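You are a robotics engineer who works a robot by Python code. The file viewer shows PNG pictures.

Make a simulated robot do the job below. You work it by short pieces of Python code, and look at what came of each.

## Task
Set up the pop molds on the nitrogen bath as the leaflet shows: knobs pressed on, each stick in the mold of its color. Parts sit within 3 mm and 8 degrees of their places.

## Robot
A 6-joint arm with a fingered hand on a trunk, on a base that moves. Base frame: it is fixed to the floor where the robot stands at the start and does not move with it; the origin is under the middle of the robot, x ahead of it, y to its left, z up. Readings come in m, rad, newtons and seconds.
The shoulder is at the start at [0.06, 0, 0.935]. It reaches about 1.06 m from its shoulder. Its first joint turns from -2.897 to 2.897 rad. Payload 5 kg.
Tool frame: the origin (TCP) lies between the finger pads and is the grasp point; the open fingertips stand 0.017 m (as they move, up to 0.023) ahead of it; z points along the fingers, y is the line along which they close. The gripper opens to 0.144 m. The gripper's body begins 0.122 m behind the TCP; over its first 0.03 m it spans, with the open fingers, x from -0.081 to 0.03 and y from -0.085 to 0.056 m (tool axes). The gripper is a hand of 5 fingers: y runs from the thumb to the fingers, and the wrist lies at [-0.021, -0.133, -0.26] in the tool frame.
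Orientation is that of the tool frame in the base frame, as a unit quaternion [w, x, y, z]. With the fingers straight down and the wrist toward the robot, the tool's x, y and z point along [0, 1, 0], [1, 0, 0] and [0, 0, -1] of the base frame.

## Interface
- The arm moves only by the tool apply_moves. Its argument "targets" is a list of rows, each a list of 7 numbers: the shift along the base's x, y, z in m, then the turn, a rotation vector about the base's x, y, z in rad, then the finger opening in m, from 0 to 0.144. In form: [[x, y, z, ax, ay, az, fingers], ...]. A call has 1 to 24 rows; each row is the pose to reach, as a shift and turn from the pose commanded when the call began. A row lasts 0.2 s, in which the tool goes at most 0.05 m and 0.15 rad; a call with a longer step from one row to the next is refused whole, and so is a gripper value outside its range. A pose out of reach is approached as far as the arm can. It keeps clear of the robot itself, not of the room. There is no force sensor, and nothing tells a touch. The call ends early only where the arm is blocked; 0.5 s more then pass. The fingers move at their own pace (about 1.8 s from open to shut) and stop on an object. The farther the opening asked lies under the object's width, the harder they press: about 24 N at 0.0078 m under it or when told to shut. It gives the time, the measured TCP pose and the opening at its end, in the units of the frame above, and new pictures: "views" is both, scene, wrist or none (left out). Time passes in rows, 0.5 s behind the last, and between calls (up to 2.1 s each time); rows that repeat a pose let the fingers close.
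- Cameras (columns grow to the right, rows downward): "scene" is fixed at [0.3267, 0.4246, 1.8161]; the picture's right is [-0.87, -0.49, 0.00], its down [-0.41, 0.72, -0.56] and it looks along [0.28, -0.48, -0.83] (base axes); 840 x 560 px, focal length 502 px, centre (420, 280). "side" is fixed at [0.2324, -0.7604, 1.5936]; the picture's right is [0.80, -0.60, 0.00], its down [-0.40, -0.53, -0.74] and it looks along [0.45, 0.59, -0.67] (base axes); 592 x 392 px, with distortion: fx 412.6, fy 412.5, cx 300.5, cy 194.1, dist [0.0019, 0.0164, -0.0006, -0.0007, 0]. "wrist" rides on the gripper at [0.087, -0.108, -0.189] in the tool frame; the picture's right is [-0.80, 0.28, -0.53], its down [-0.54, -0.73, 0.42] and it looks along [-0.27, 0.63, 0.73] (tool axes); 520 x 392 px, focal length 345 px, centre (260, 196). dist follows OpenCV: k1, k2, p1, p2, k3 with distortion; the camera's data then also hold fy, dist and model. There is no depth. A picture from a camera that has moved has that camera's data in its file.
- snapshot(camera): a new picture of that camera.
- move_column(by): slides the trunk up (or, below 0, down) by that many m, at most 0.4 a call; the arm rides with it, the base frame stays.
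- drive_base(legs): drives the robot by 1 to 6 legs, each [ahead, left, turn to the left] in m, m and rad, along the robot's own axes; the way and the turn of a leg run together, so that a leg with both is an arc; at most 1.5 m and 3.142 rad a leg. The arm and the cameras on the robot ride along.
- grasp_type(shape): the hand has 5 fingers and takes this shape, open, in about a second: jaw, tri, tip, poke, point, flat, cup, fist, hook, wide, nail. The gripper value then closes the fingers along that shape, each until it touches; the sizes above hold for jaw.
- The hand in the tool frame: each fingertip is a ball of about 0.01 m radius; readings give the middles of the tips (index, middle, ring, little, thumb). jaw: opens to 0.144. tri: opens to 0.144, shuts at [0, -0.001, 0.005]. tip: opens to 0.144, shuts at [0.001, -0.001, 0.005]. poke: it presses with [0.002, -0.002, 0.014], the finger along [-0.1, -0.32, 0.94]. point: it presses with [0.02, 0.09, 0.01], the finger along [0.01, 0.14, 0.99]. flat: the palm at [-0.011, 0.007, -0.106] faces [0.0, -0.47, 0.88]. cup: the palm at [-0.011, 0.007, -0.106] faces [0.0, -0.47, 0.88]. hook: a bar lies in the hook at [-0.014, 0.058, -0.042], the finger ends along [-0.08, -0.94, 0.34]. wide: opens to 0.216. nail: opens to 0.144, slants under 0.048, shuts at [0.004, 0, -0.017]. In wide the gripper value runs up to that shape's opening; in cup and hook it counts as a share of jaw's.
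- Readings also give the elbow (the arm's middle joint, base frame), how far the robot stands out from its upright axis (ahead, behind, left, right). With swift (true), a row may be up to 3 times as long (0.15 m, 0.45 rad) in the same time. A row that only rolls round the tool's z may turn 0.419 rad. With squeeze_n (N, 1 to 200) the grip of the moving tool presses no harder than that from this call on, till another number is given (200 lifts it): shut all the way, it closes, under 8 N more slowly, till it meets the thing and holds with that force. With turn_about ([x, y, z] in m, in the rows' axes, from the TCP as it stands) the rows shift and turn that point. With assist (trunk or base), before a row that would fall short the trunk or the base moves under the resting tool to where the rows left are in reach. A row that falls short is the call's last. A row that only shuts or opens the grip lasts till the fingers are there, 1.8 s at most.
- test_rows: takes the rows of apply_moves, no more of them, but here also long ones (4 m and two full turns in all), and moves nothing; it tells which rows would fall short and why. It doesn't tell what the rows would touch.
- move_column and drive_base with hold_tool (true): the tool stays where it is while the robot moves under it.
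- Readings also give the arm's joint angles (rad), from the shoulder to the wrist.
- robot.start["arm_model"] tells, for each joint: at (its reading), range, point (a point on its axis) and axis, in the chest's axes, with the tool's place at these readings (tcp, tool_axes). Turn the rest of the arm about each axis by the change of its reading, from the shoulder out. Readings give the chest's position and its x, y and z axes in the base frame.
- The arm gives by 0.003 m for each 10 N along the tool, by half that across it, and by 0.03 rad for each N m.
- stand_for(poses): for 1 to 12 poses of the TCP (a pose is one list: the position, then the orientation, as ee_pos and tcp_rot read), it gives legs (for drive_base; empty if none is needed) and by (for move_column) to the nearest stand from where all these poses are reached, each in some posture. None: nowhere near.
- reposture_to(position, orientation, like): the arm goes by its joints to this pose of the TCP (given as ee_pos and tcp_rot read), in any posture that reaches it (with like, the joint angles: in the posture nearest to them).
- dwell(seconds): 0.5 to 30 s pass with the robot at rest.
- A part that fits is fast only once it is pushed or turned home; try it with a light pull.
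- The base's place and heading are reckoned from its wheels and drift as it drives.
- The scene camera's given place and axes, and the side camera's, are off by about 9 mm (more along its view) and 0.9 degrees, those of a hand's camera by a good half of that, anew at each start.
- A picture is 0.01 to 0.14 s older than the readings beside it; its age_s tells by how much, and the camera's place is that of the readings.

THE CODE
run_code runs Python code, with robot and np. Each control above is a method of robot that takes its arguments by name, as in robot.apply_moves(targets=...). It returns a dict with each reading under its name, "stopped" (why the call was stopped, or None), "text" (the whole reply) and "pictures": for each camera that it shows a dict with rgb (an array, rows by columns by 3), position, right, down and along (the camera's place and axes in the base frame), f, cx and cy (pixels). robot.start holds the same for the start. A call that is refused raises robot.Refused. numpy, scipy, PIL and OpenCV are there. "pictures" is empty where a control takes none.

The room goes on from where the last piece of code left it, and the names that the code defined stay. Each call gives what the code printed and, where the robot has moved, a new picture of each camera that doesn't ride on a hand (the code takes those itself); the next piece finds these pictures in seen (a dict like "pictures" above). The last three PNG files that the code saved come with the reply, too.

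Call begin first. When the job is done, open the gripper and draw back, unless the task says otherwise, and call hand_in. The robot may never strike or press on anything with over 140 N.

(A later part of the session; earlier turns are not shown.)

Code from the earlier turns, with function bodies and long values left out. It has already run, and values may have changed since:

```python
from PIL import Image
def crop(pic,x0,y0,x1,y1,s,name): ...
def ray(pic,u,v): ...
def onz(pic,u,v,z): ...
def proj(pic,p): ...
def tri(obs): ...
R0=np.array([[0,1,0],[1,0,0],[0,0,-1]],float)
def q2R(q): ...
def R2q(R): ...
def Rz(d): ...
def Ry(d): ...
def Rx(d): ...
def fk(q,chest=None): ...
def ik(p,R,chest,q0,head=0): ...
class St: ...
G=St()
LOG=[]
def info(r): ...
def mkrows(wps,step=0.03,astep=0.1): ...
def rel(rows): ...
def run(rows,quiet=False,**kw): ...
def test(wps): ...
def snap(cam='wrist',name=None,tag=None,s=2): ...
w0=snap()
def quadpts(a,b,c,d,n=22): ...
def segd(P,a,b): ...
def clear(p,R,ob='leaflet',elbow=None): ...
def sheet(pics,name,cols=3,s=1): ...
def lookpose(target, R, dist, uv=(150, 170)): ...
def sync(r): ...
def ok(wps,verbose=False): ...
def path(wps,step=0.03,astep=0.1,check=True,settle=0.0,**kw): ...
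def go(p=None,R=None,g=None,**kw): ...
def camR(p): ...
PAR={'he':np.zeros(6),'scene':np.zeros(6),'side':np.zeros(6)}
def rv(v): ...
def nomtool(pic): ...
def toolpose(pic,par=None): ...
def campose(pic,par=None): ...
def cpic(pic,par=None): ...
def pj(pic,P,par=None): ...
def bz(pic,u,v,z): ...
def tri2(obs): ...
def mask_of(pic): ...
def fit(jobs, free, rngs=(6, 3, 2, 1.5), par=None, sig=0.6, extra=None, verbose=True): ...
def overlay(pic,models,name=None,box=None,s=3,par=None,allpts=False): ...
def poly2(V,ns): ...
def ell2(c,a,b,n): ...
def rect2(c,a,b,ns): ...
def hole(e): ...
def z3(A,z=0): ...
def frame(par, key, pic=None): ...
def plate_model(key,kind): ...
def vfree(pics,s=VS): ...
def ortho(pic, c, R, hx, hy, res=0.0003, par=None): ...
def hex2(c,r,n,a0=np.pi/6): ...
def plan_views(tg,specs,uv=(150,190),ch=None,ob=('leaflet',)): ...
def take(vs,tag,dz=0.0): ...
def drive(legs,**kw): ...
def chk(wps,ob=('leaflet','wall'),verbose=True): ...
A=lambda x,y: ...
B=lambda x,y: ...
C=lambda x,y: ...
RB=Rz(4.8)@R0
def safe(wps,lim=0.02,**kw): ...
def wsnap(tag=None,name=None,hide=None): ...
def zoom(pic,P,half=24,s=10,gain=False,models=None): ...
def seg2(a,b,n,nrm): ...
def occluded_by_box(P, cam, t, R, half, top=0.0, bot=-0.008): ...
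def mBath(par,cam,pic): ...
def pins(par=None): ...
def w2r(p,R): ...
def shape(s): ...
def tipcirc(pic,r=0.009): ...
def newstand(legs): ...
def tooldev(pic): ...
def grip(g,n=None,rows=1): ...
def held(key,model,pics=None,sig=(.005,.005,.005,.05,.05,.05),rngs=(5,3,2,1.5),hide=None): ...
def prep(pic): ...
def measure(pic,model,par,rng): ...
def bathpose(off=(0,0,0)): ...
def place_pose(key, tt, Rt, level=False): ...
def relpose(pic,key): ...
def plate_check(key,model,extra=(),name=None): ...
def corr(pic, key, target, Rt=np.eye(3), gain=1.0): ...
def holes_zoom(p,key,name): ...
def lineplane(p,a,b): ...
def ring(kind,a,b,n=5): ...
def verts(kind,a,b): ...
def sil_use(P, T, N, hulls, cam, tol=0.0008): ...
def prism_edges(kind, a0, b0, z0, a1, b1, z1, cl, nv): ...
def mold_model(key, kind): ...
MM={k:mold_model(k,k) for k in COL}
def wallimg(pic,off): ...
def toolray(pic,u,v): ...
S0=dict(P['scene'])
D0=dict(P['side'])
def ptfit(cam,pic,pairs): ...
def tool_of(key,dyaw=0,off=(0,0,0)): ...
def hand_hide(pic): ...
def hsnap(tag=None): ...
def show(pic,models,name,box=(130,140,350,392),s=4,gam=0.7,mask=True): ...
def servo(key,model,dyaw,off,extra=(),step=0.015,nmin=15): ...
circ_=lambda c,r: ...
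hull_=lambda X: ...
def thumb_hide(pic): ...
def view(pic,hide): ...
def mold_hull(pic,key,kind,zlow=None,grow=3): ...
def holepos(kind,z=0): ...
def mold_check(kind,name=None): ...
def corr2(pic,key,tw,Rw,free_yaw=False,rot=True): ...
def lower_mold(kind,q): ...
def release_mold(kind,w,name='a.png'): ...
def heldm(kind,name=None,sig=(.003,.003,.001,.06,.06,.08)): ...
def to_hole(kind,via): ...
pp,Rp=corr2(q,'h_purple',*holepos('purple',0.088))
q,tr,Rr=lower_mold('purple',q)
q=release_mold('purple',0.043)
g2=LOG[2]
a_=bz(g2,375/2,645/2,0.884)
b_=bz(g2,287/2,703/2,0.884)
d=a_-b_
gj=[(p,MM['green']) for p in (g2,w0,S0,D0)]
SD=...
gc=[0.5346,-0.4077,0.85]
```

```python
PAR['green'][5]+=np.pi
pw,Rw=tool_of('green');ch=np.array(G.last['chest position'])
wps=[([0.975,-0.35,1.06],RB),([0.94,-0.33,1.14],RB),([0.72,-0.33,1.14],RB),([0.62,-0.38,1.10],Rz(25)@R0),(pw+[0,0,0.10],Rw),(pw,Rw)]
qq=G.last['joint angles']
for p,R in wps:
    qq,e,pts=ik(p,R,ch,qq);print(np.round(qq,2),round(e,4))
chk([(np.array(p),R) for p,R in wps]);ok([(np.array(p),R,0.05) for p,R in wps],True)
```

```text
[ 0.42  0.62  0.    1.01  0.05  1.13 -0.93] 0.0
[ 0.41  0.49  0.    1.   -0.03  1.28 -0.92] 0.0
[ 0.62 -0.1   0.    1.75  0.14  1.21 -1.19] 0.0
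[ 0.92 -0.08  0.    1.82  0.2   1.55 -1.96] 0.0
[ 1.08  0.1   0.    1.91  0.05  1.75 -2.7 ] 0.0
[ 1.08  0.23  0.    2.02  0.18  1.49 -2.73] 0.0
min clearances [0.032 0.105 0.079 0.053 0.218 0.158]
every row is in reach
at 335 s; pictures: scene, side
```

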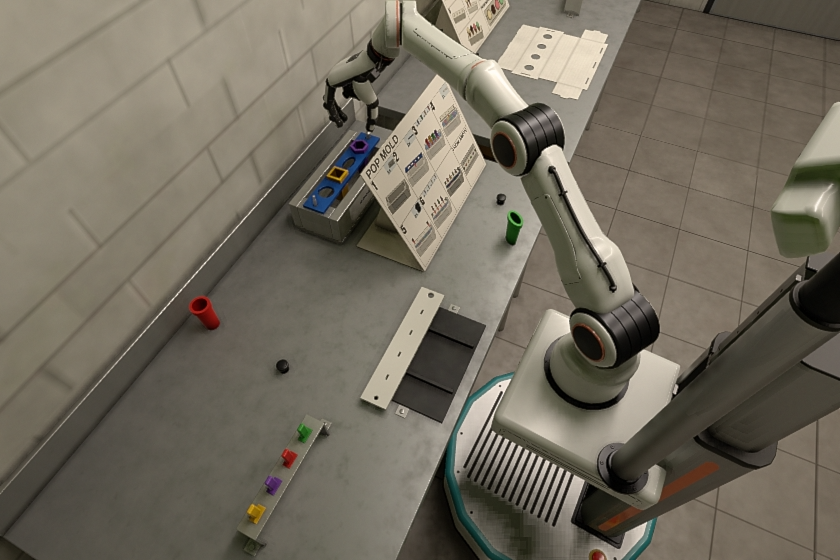

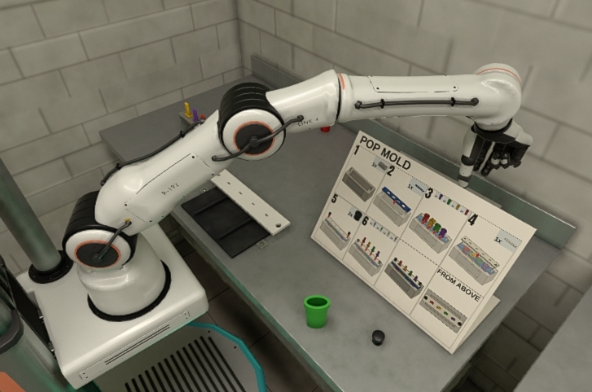

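```python
safe(wps[:-1],settle=0.6);go(g=0.050,quiet=True);q0_=hsnap('pre');G.bias=np.zeros(3)
q1,e1=servo('green',MM['green'],0,(0,0,0.06))
q2,e2=servo('green',MM['green'],0,(0,0,0.03))
SD=fit([(p,MM['green']) for p in (q0_,q1,q2,g2,w0)],{'green':[.002,.002,.0003,0,0,.1],'green_d':[.001,.001,.001,.001,0,0,.001],**vfree([q0_,q1,q2,g2,w0],[0.001]*3+[0.002]*3)},rngs=(3,2,1.5))
print(PAR['green'],np.degrees(PAR['green'][5]),PAR['green_d'])
Image.fromarray(np.hstack([show(q,[MM['green']],None,s=3.5,mask=False) for q in (q1,q2)])).save('a.png')
```

```text
min clearances [0.032 0.105 0.079 0.053 0.218 0.158]
t 341.2 pos [ 0.5336 -0.4093  0.9842] dp(mm) [-0.3 -0.9 -0.6] dR(deg) [ 0.29 -0.22 -0.01] w 0.0575 q [1.075, 0.099, 0.0, 1.909, 0.049, 1.752, -2.698]  
n,med|r|: [(99, 72, 0.21)]
 err mm [-0.78  0.5   2.23] deg [ 0.17 -0.11  0.04] n 72
n,med|r|: [(100, 65, 0.12)]
 err mm [-0.98  1.22  2.01] deg [ 0.2  -0.19  0.03] n 64
n,med|r|: [(98, 88, 0.18), (99, 79, 0.15), (100, 76, 0.18), (2, 88, 0.17), (0, 83, 0.12)]
[ 0.5331 -0.4092  0.8848  0.      0.      0.9182] 52.61038123457233 [0.0161 0.0105 0.0135 0.0108 0.012  0.082  0.0101]
at 345 s; pictures: scene, side, a.png
```

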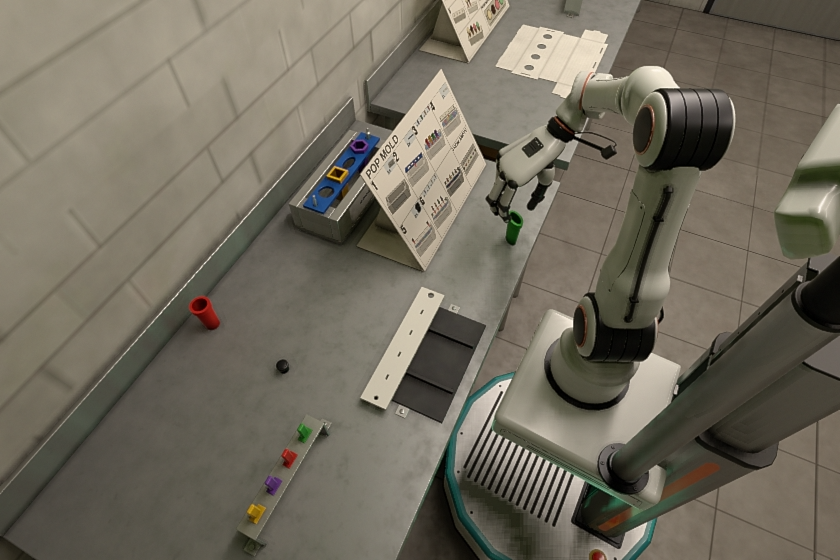

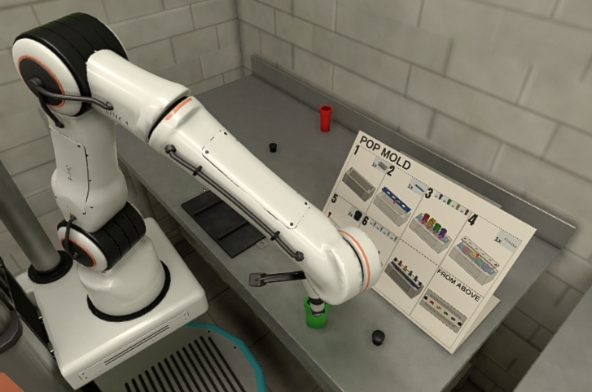

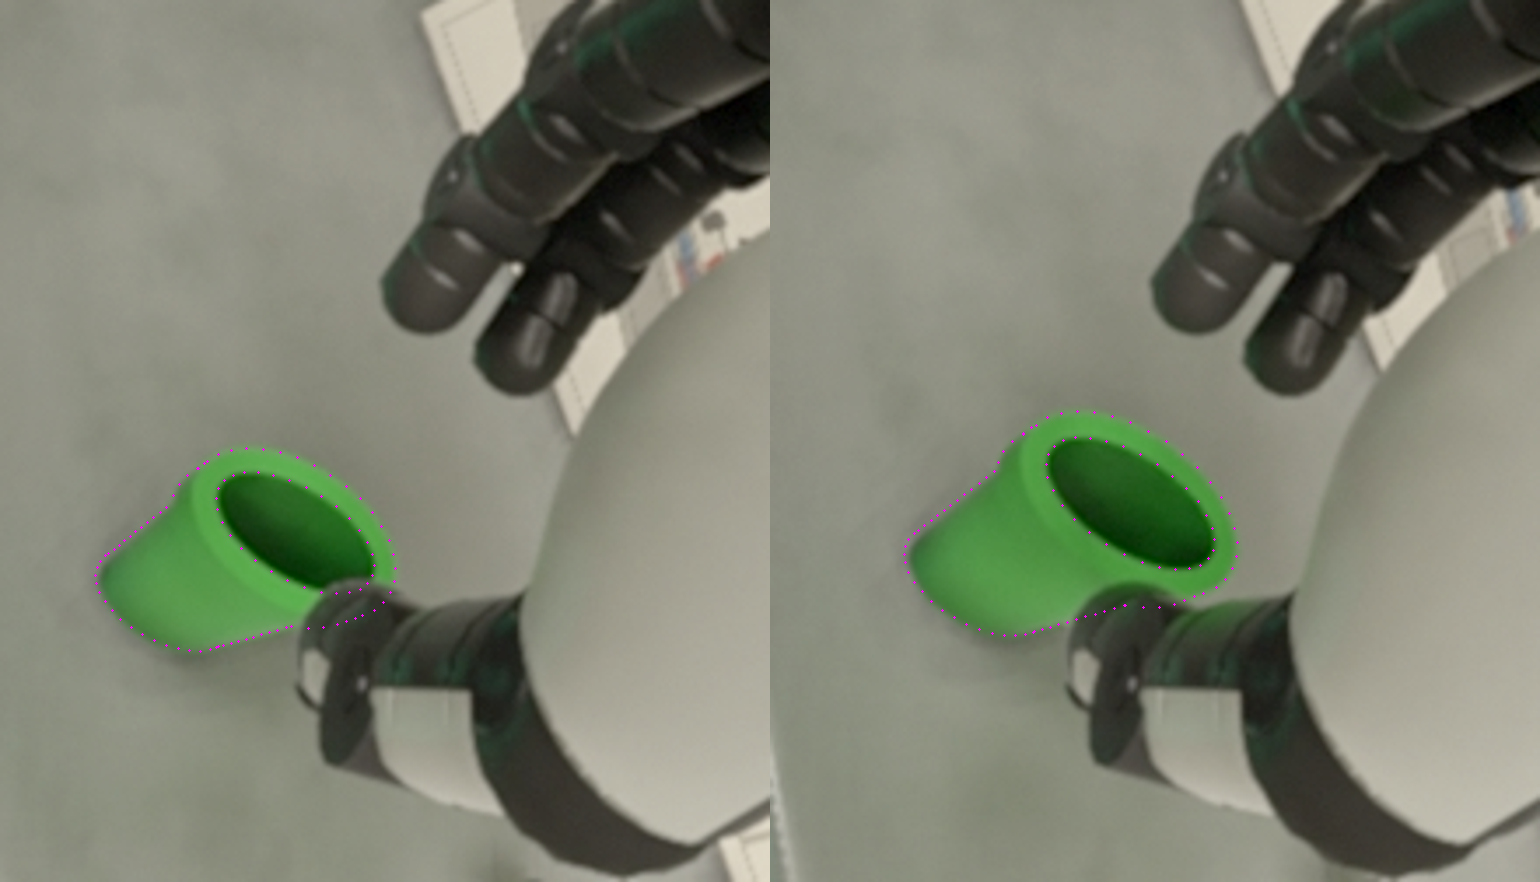

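```python
G.bias=np.array([0,0,-0.001])
q,e=servo('green',MM['green'],0,(0,0,0.0),step=0.006)
if np.abs(e).max()>0.001: go(G.p-e*0.8,settle=0.4)
grip(0.036);grip(0.0,10,4)
PAR['h_green']=np.array([-0.001,0,0,0,0,0.])
q=heldm('green','a.png')
go(G.p+[0,0,0.03],step=0.006,settle=1.0);q=heldm('green','b.png')
```

```text
n,med|r|: [(101, 69, 0.2)]
 err mm [-0.49  0.14 -0.  ] deg [ 0.27 -0.19 -0.09] n 69
w 0.0363 tips [[0.0114, 0.0275, 0.0059], [-0.0119, 0.0276, 0.0047], [-0.0361, -0.0097, -0.079], [-0.0519, -0.012, -0.0873], [0.0, -0.0278, 0.0035]] [-0.0018 -0.0001  0.0008]
w 0.0284 tips [[0.0124, 0.0228, 0.0049], [-0.0119, 0.0222, 0.0061], [-0.0348, -0.0092, -0.0901], [-0.0519, -0.0085, -0.0984], [-0.0001, -0.0252, 0.0039]] [-0.0018 -0.0001  0.0007]
n,med|r|: [(102, 67, 0.19)]
h_green [-1.1  -0.82 -0.4 ] [0.21 1.29 1.8 ] sd [0.48 0.26 0.77] [0.2  0.21 0.66] w 0.0284
t 352.4 pos [ 0.5321 -0.4095  0.9139] dp(mm) [-0.1 -1.  -0.5] dR(deg) [ 0.29 -0.2  -0.13] w 0.0273 q [1.082, 0.18, 0.0, 1.997, 0.14, 1.573, -2.723]  
n,med|r|: [(103, 68, 0.14)]
h_green [-1.43 -0.84 -0.27] [0.18 0.31 1.16] sd [0.44 0.26 0.73] [0.18 0.18 0.64] w 0.0273
at 352 s; pictures: scene, side, a.png, b.png
```

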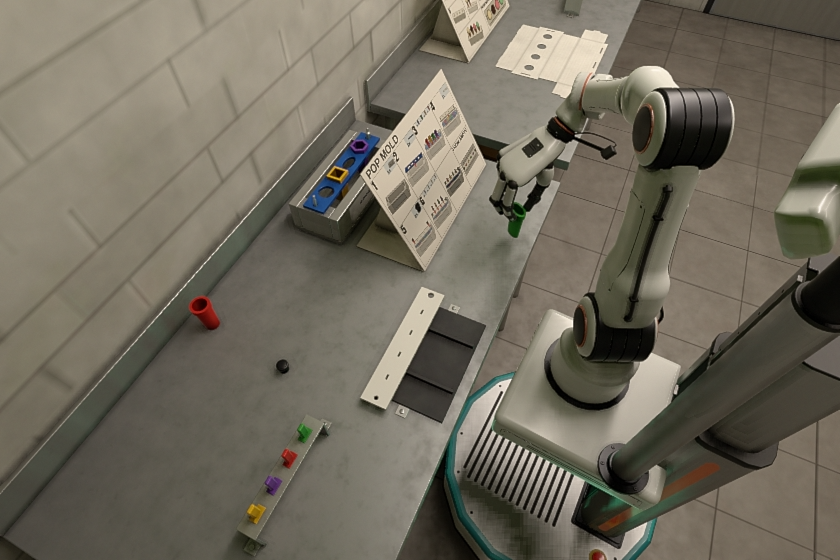

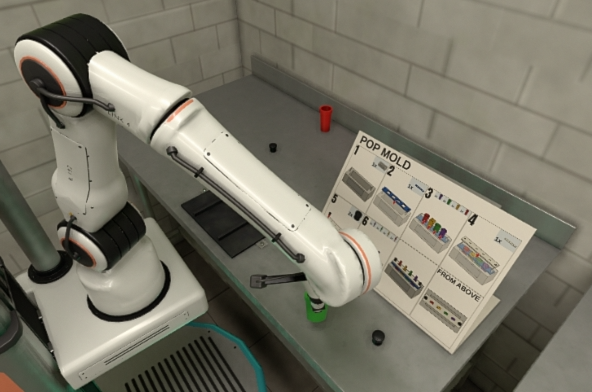

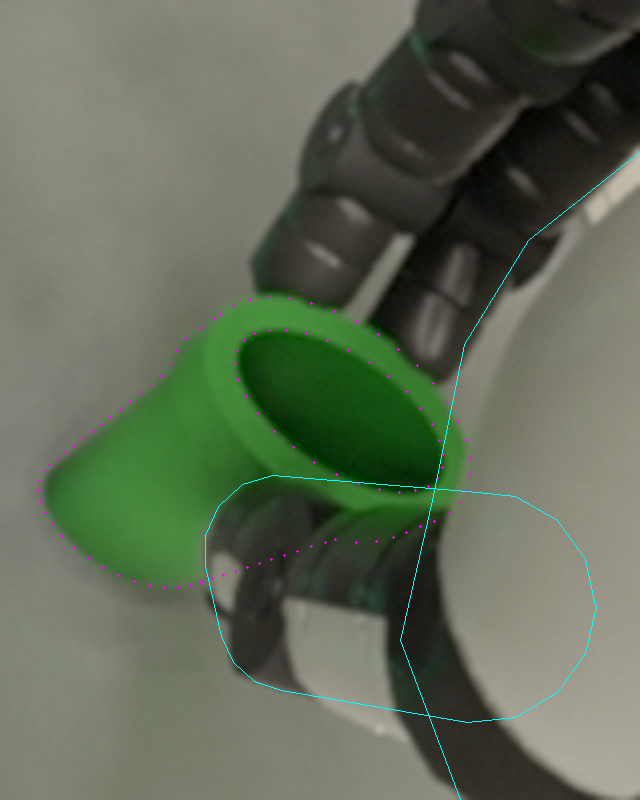

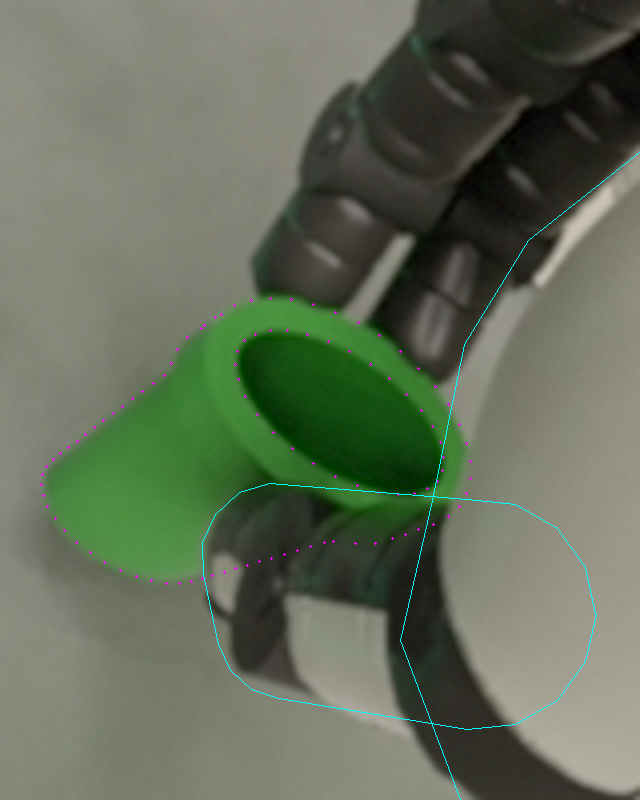

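```python
G.bias=np.zeros(3)
safe([(G.p+[0,0,0.10],None),([0.62,-0.25,1.04],Rz(20)@R0),([0.67,-0.10,1.04],RB)],step=0.025)
q,tr,Rr=to_hole('green',[[0.80,-0.05,1.04],[0.94,-0.07,1.04],[0.968,-0.14,1.04]])
```

```text
min clearances [0.026 0.29  0.204 0.353 0.516 0.456]
t 357.3 pos [ 0.6687 -0.1002  1.0412] dp(mm) [-1.3 -0.2  1.2] dR(deg) [ 0.26 -0.39  0.14] w 0.0265 q [0.047, -0.452, 0.0, 2.29, -0.065, 0.768, -0.407]  
min clearances [0.034 0.136 0.103 0.058 0.223 0.163]
t 364.5 pos [ 0.9837 -0.3568  1.0391] dp(mm) [-1.6 -0.   0.4] dR(deg) [ 0.09 -0.07  0.03] w 0.0265 q [0.417, 0.641, 0.0, 1.018, 0.072, 1.075, -0.909]  
n,med|r|: [(104, 66, 0.2), (104, 65, 0.3), (104, 101, 0.21)]
h_green [-1.39 -1.21 -0.44] [-0.67  0.2   2.45] v [-0.1  0.4  0.5 -0.   0.1  0.1]
 top [ -1.52   0.12 134.65] bottom [-1.29 -0.95 52.66] deg [-0.75 -0.16  1.3 ]
min clearances [0.053 0.098 0.07  0.056 0.22  0.162]
t 366.4 pos [ 0.9839 -0.3567  0.9974] dp(mm) [-2.9  0.1  1.3] dR(deg) [-0.08  0.13  0.36] w 0.0265 q [0.417, 0.656, 0.0, 1.089, 0.119, 0.977, -0.895]  
n,med|r|: [(105, 62, 0.19), (105, 49, 0.33), (105, 100, 0.29)]
h_green [-1.16 -1.03 -0.9 ] [-0.64  0.65  2.59] v [ 0.9 -0.1  0.7  0.3 -0.1 -0.3]
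 top [ 0.59 -0.53 92.6 ] bottom [-0.29 -0.78 10.61] deg [-0.17  0.61  0.48]
at 366 s; pictures: scene, side, b.png
```

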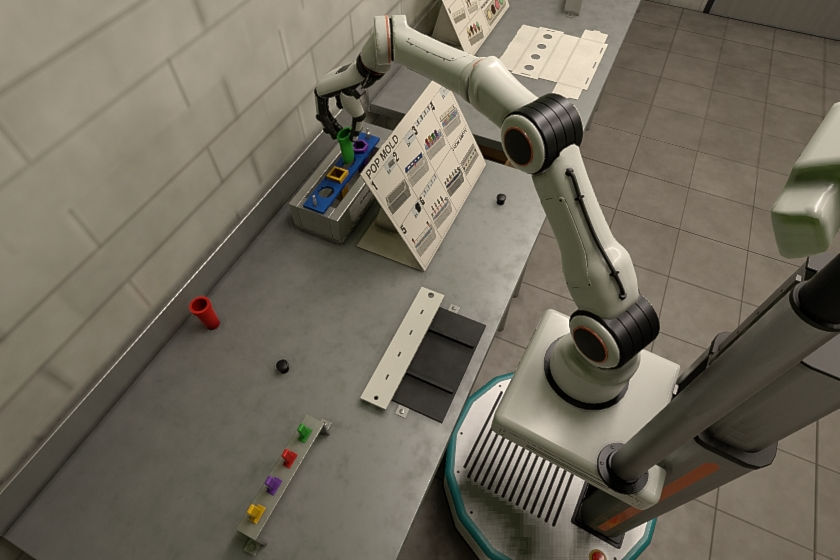

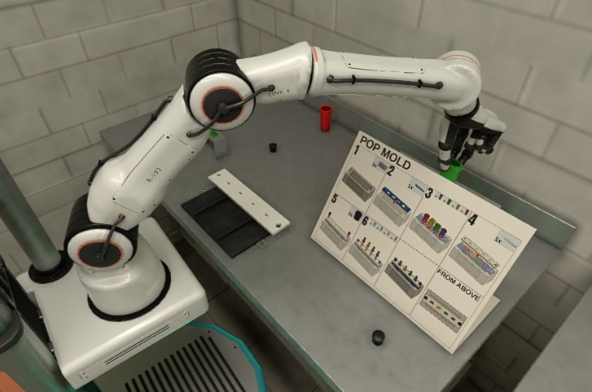

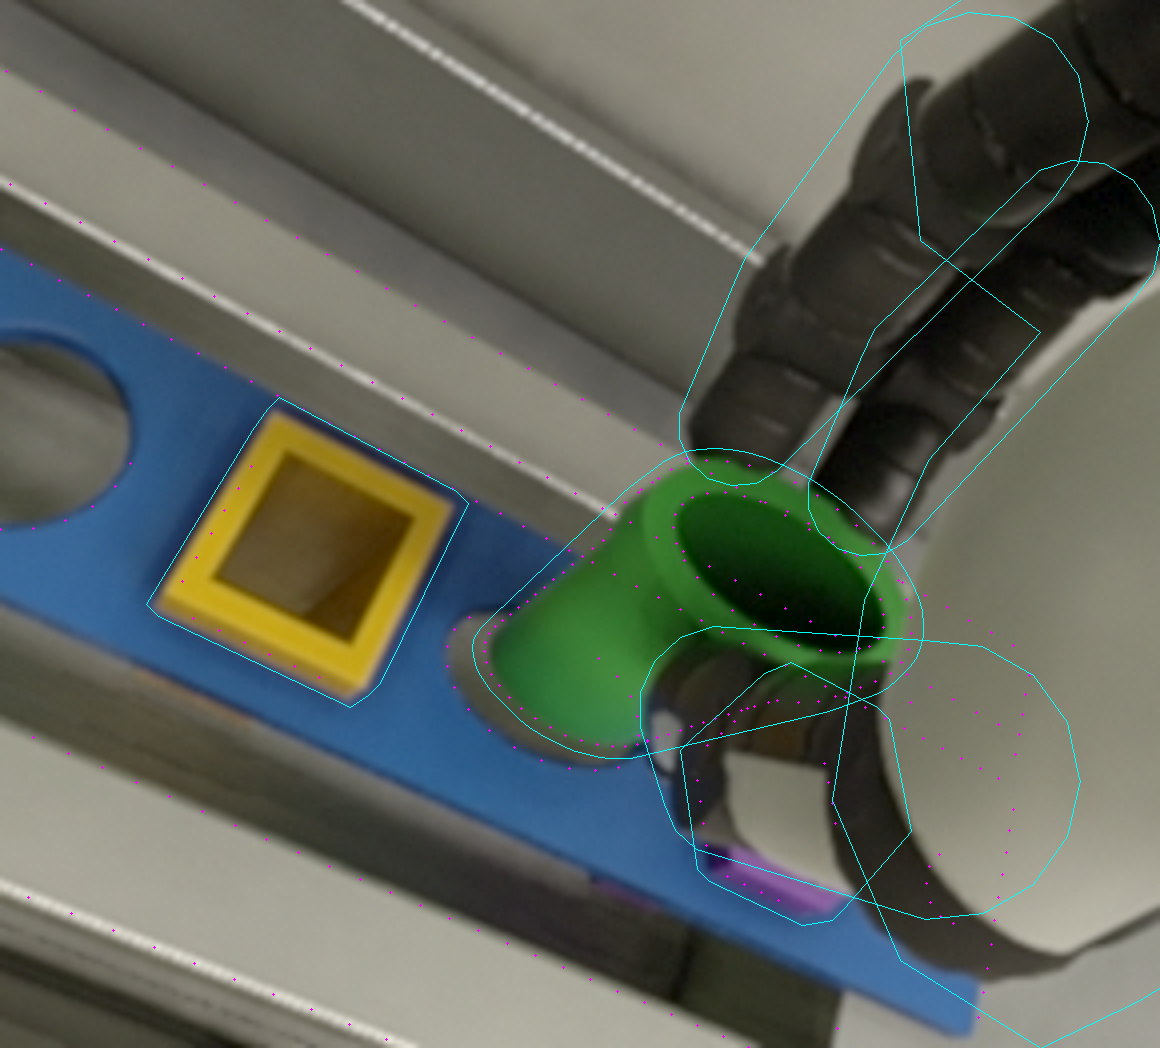

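```python
q,tr,Rr=lower_mold('green',q)
assert np.abs(tr[:2]).max()<0.002 and tr[2]<0.021
q=release_mold('green',0.033,'b.png')
```

```text
min clearances [0.053 0.059 0.042 0.056 0.22  0.162]
t 368.9 pos [ 0.9856 -0.3563  0.9523] dp(mm) [-0.6  0.  -1.2] dR(deg) [-0.08  0.13  0.44] w 0.0265 q [0.415, 0.677, 0.0, 1.162, 0.183, 0.874, -0.915]  
n,med|r|: [(106, 39, 0.11), (106, 46, 0.33), (106, 96, 0.34)]
h_green [-1.28 -1.24 -0.83] [-0.69  0.38  1.64] v [ 0.6 -0.4  0.7  0.1  0.  -0.5]
 top [ 1.11 -0.62 49.32] bottom [  0.62  -0.94 -32.68] deg [-0.23  0.34 -0.44]
min clearances [0.051 0.033 0.022 0.057 0.221 0.163]
t 371.1 pos [ 0.9838 -0.3562  0.922 ] dp(mm) [-1.3 -0.4 -0.2] dR(deg) [-0.08  0.13  0.36] w 0.0266 q [0.415, 0.693, 0.0, 1.216, 0.237, 0.799, -0.935]  
n,med|r|: [(107, 32, 0.1), (107, 35, 0.18), (107, 92, 0.31)]
h_green [-1.15 -1.83 -0.8 ] [-1.72  0.72  1.94] v [ 0.5  0.1  0.4 -0.   0.9 -1.3]
 top [-0.71  0.23 18.08] bottom [ -1.83  -1.5  -63.89] deg [-1.21  0.78 -0.27]
w 0.0304 tips [[0.0124, 0.0255, 0.0062], [-0.0119, 0.0267, 0.0051], [-0.0355, -0.0089, -0.085], [-0.0521, -0.0101, -0.0924], [-0.001, -0.026, 0.0033]] [-0.0013 -0.0004  0.0001]
w 0.0401 tips [[0.0115, 0.0314, 0.006], [-0.0118, 0.0309, 0.0062], [-0.0346, -0.0107, -0.0796], [-0.0514, -0.0105, -0.088], [0.0001, -0.0322, 0.0044]] [-0.0013 -0.0003  0.    ]
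min clearances [0.052 0.07  0.049 0.058 0.222 0.163]
n,med|r|: [(108, 42, 0.07), (108, 50, 0.23), (108, 119, 0.19)]
seat [-0.53  0.21 -0.11] 0.45 [ 0.63  0.4   1.42  0.    0.   13.36]
at 376 s; pictures: scene, side, a.png, b.png
```

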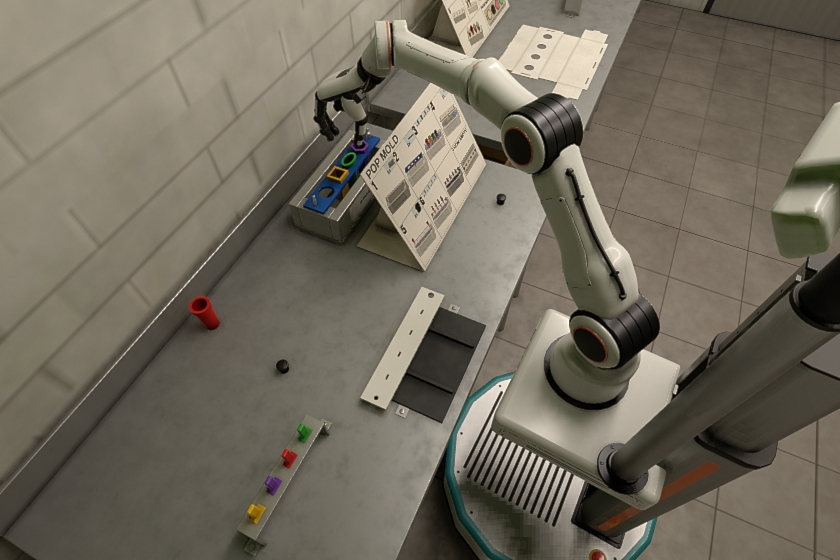

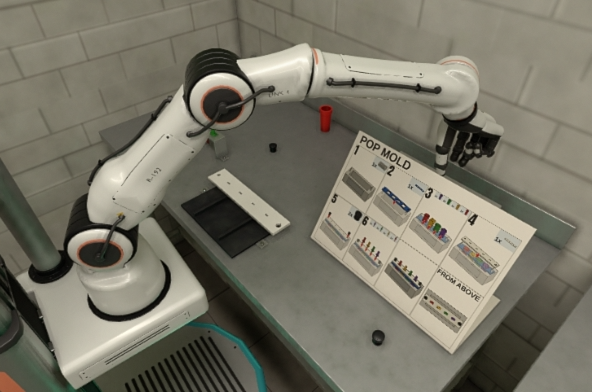

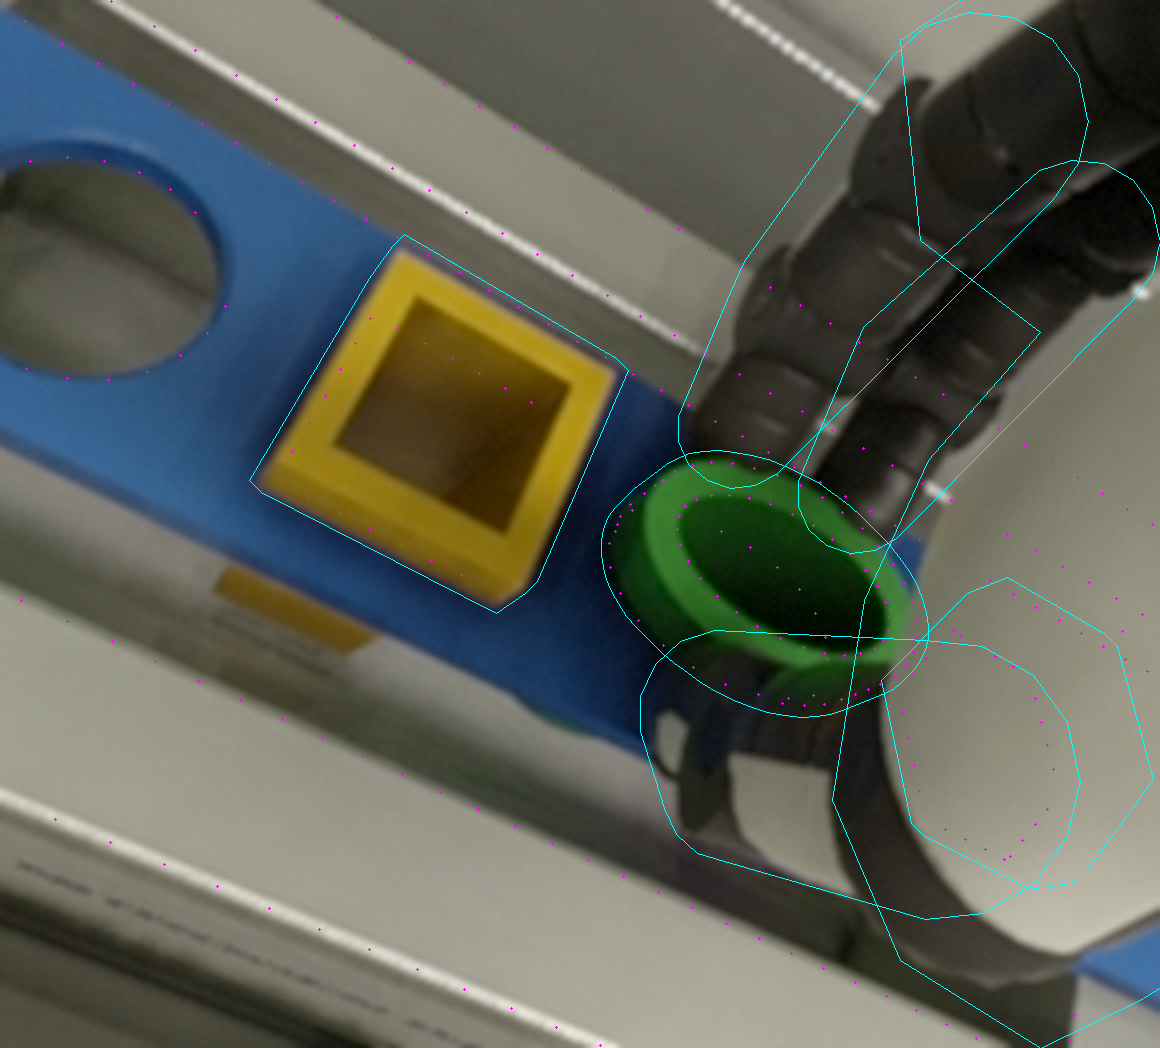

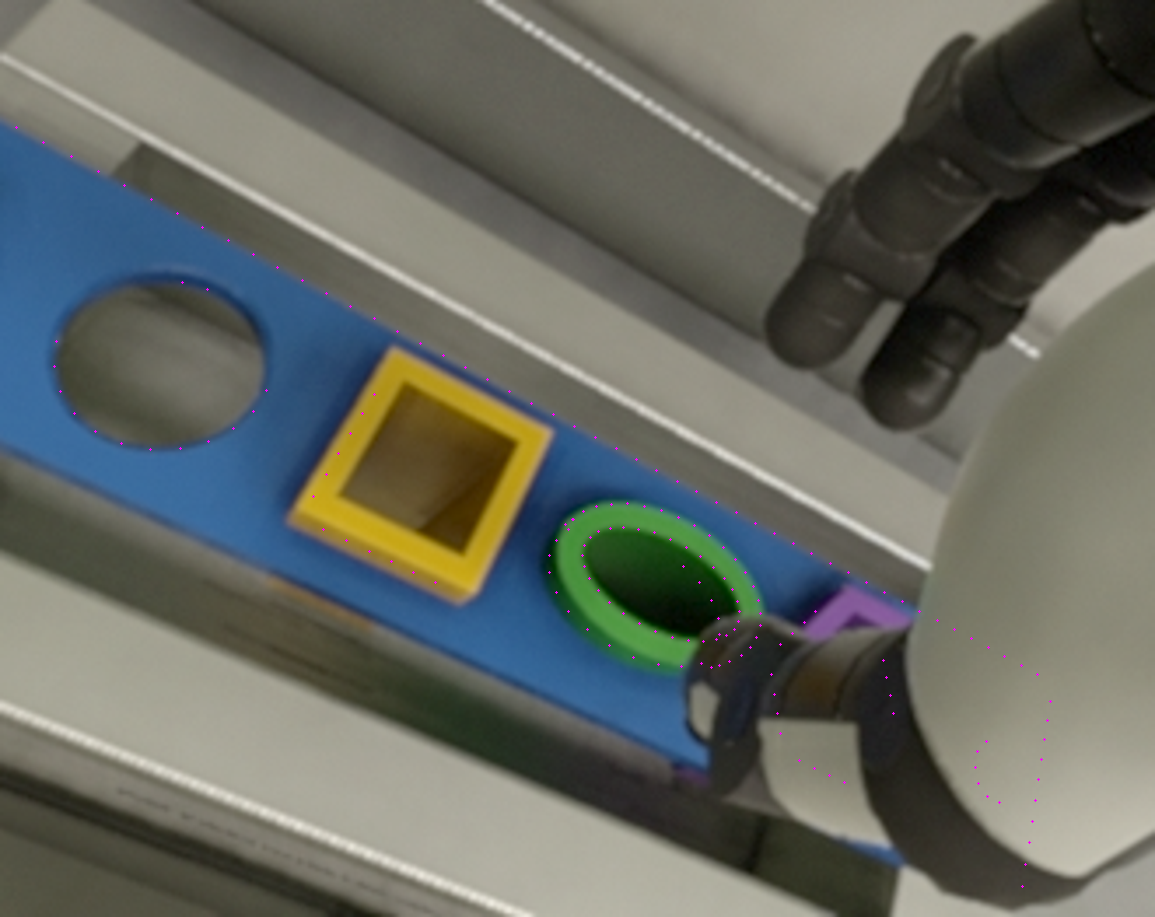

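```python
HP=[((0.012,0.077,-0.024),0.013),((-0.013,0.077,-0.024),0.013),((0.012,0.06,-0.006),0.012),((0.022,0.055,-0.10),0.018),((0.02,0.0,-0.12),0.02),((0.083,-0.104,-0.186),0.028),((-0.07,0.055,-0.09),0.02),((0.01,-0.06,-0.06),0.025)]
nw=np.array([np.cos(np.radians(4.5)),np.sin(np.radians(4.5)),0]);pwall=np.array([1.113,0.083,0])
def wallclear(p,R): return np.round([(pwall-(p+R@np.array(c)))@nw-r for c,r in HP],3)
for yw in (-45,-52,-57,-62,-67): print(yw,wallclear(PAR['red'][:3],Rz(yw)@R0))
safe([([0.975,-0.25,1.02],None),([0.955,-0.06,1.02],None),([0.88,0.0,1.02],Rz(-25)@R0)])
go(g=0.060,quiet=True)
newstand([[0.0,0.19,0]])
r=robot.move_column(by=0.06);sync(r);print(r['chest position'],r['ee_pos'])
PAR['red'][5]=np.radians(-57)
pw,Rw=tool_of('red');ch=np.array(G.last['chest position']);qq=G.last['joint angles']
for p,R in [(pw+[0,0,0.12],Rw),(pw,Rw),([0.975,-0.243,1.04],RB),([0.975,-0.243,0.92],RB)]:
    qq,e,pts=ik(p,R,ch,qq);print(np.round(qq,2),round(e,4),clear(np.array(p),R,'leaflet',pts[3]))
```

```text
-45 [0.007 0.026 0.019 0.008 0.044 0.055 0.076 0.085]
-52 [0.013 0.034 0.024 0.012 0.042 0.039 0.087 0.079]
-57 [0.019 0.041 0.028 0.015 0.041 0.028 0.094 0.074]
-62 [0.024 0.047 0.032 0.019 0.041 0.016 0.101 0.069]
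-67 [0.03  0.054 0.036 0.023 0.04  0.005 0.108 0.063]
min clearances [0.045 0.094 0.066 0.058 0.222 0.164]
t 380.2 pos [ 0.8786 -0.0006  1.02  ] dp(mm) [-1.4 -0.6  0. ] dR(deg) [ 0.03 -0.25  0.09] w 0.0471 q [-0.304, 0.236, 0.0, 1.649, -0.841, 0.976, 0.785]  
stand 4 None [0.1842, 0.0654, 0.001] [0.1882, 0.0694, 1.035] [0.8765, 0.1886, 1.0197]
[0.1872, 0.0686, 1.0948] [0.8783, 0.19, 1.0789]
[-0.26  0.91  0.    0.8  -1.08  1.52  0.96] 0.0 [0.292 0.461 0.373 0.398]
[-0.26  1.    0.    0.94 -1.06  1.29  1.2 ] 0.0 [0.292 0.442 0.361 0.37 ]
[ 0.52  0.78  0.    0.93  0.15  1.09 -1.08] 0.0 [0.052 0.14  0.104 0.174]
[ 0.52  0.86  0.    1.09  0.34  0.83 -1.16] 0.0 [0.052 0.033 0.02  0.055]
at 384 s; pictures: scene, side
```

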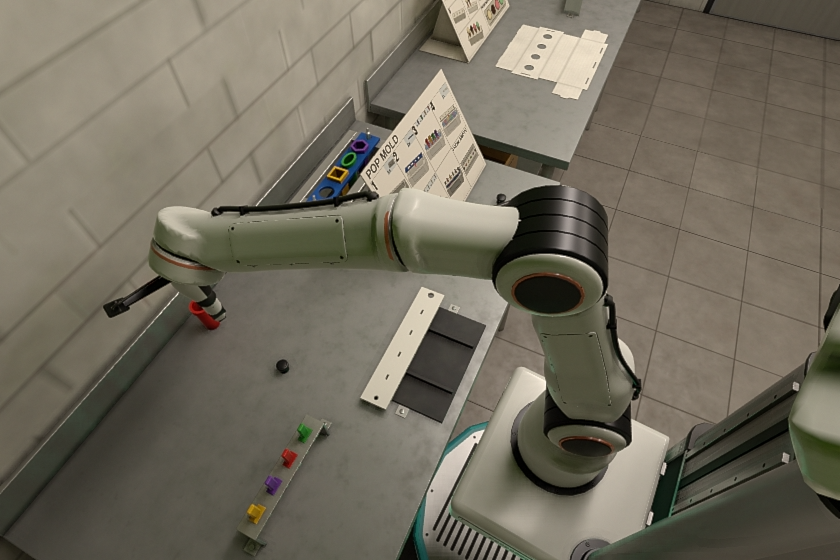

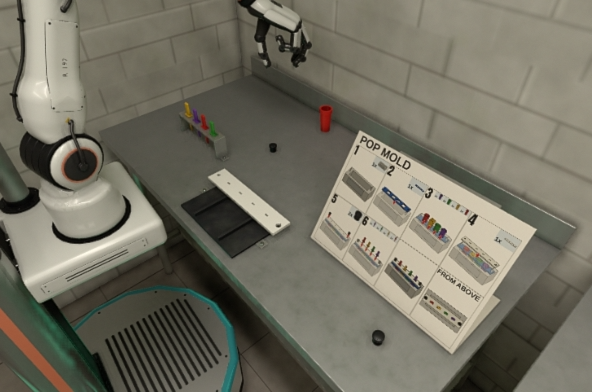

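```python
G.bias=np.zeros(3)
go(pw+[-0.07,0.01,0.11],Rw)
q0_,e0=servo('red',MM['red'],0,(-0.04,0,0.06))
G.bias=-e0*0.7
q1,e1=servo('red',MM['red'],0,(0,0,0.03),step=0.01)
Sn=snap('scene');Dn=snap('side')
Image.fromarray(np.hstack([show(q,[MM['red']],None,(60,60,350,392),s=2.6,mask=False) for q in (q0_,q1)])).save('a.png');crop(Dn,240,10,400,150,6,'b.png')
```

```text
t 385.9 pos [0.9563 0.1639 0.996 ] dp(mm) [-1.9 -1.1  1.9] dR(deg) [ 0.22  0.07 -0.26] w 0.0589 q [-0.304, 0.654, 0.0, 1.241, -1.07, 1.363, 1.178]  
n,med|r|: [(109, 84, 0.17)]
 err mm [-0.31 -0.79 -0.81] deg [ 0.02  0.05 -0.07] n 84
n,med|r|: [(110, 62, 0.15)]
 err mm [-1.02 -0.52 -0.41] deg [-0.01  0.09 -0.09] n 62
at 389 s; pictures: scene, side, a.png, b.png
```

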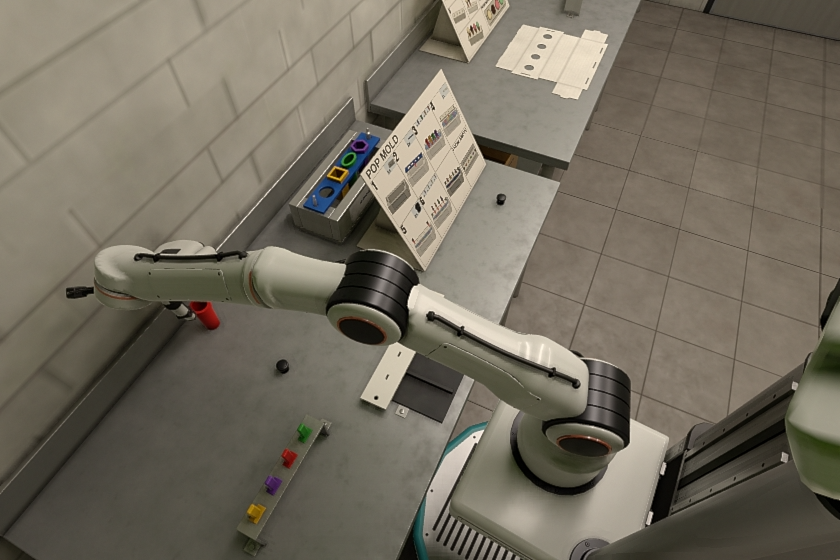

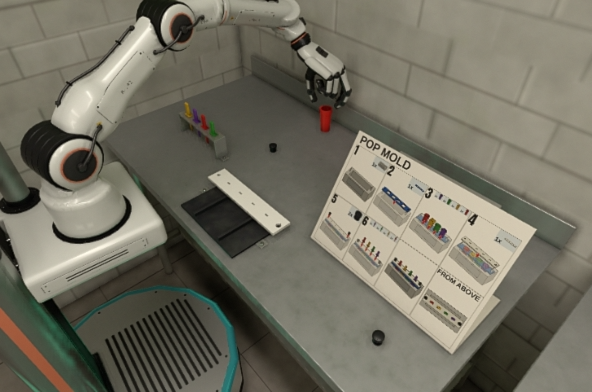

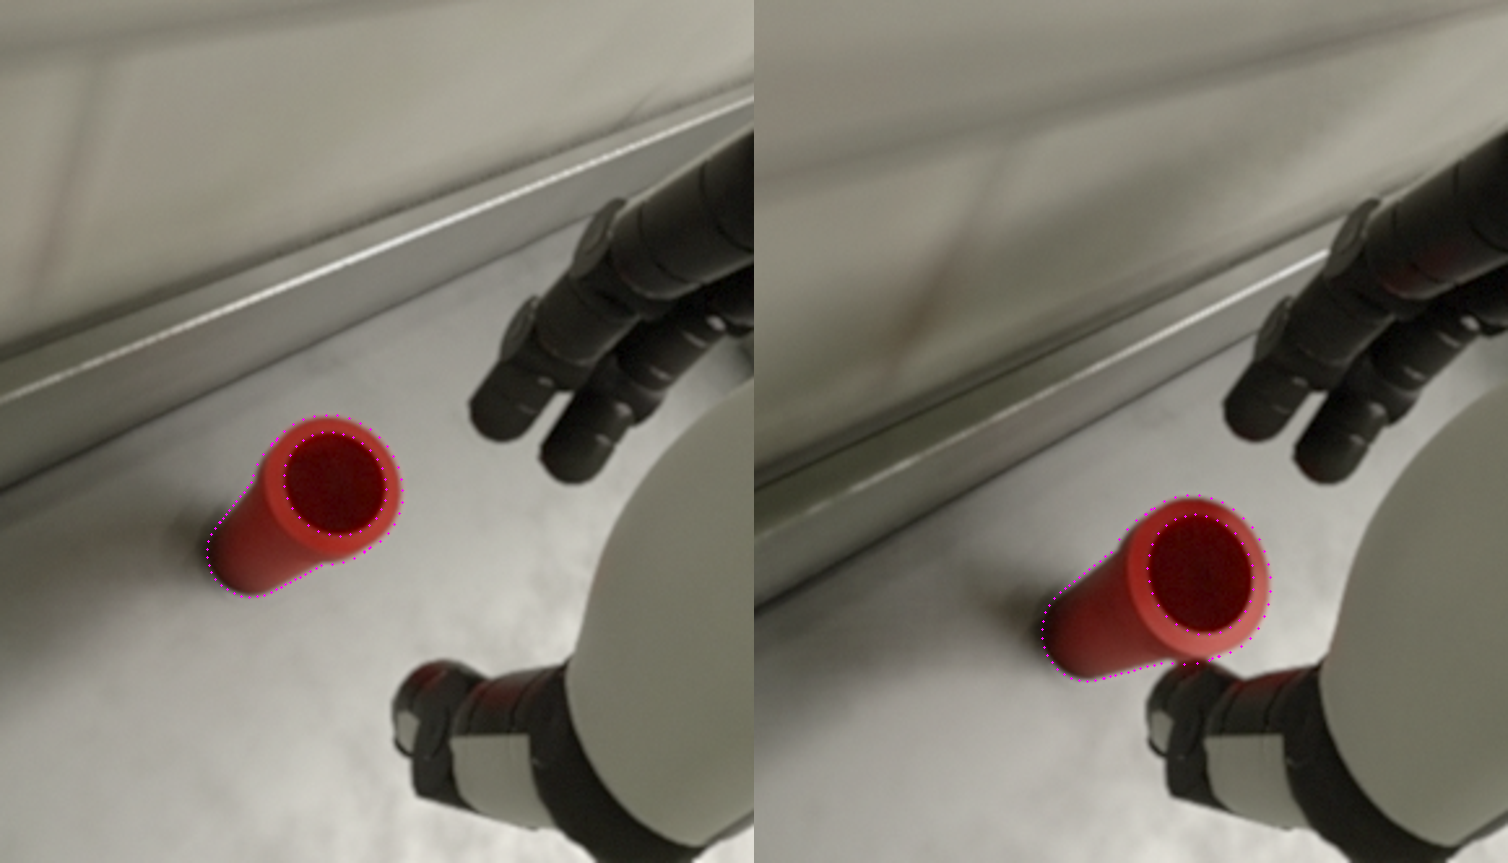

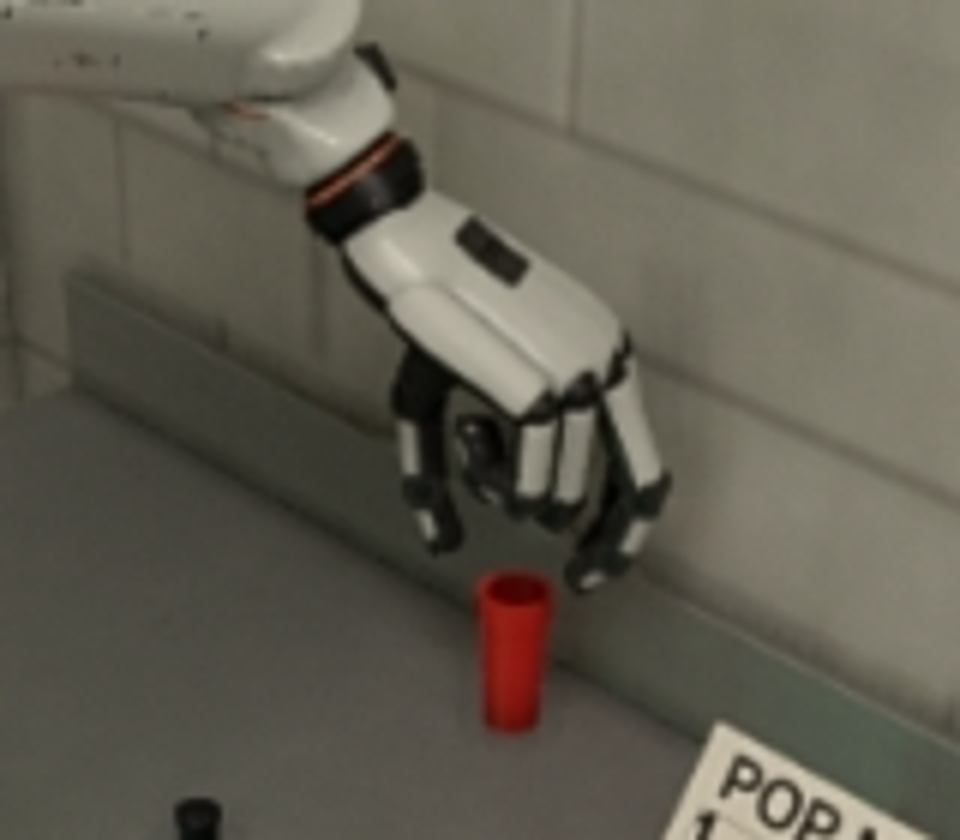

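```python
G.bias=G.bias-e1*0.7
q,e=servo('red',MM['red'],0,(0,0,0.0),step=0.006)
if np.abs(e).max()>0.0012: go(G.p-e*0.8,settle=0.4)
grip(0.047);grip(0.0,10,4)
PAR['h_red']=np.array([-0.001,0,0,0,0,0.])
q=heldm('red','a.png')
go(G.p+[-0.003,0,0.02],step=0.006,quiet=True);go(G.p+[-0.06,0,0.04],step=0.015,settle=0.6);q=heldm('red','b.png')
```

```text
n,med|r|: [(113, 55, 0.16)]
 err mm [-0.43  0.37  0.63] deg [-0.01  0.02 -0.05] n 55
w 0.0476 tips [[0.0133, 0.0337, 0.0055], [-0.0121, 0.0338, 0.0062], [-0.0346, -0.0107, -0.0796], [-0.0506, -0.0108, -0.0888], [0.0001, -0.0356, 0.0041]] [-0.0011 -0.0001  0.0013]
w 0.0368 tips [[0.0124, 0.0263, 0.0051], [-0.0141, 0.0284, 0.0053], [-0.0345, -0.0089, -0.089], [-0.0511, -0.009, -0.097], [0.0005, -0.0299, 0.0039]] [-0.0011 -0.      0.0012]
n,med|r|: [(114, 46, 0.1)]
h_red [-1.34  0.73 -0.09] [-0.72 -0.44  0.  ] sd [0.42 0.31 0.73] [0.63 0.47 0.  ] w 0.0368
t 397.2 pos [0.9644 0.1564 0.9467] dp(mm) [-1.2  0.1  1. ] dR(deg) [-0.03  0.13 -0.08] w 0.0352 q [-0.288, 0.716, 0.0, 1.267, -1.066, 1.267, 1.26]  
n,med|r|: [(115, 66, 0.12)]
h_red [-1.83  0.74  0.36] [ 0.34 -0.22  0.  ] sd [0.34 0.23 0.54] [0.19 0.2  0.  ] w 0.0352
at 397 s; pictures: scene, side, a.png, b.png
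```

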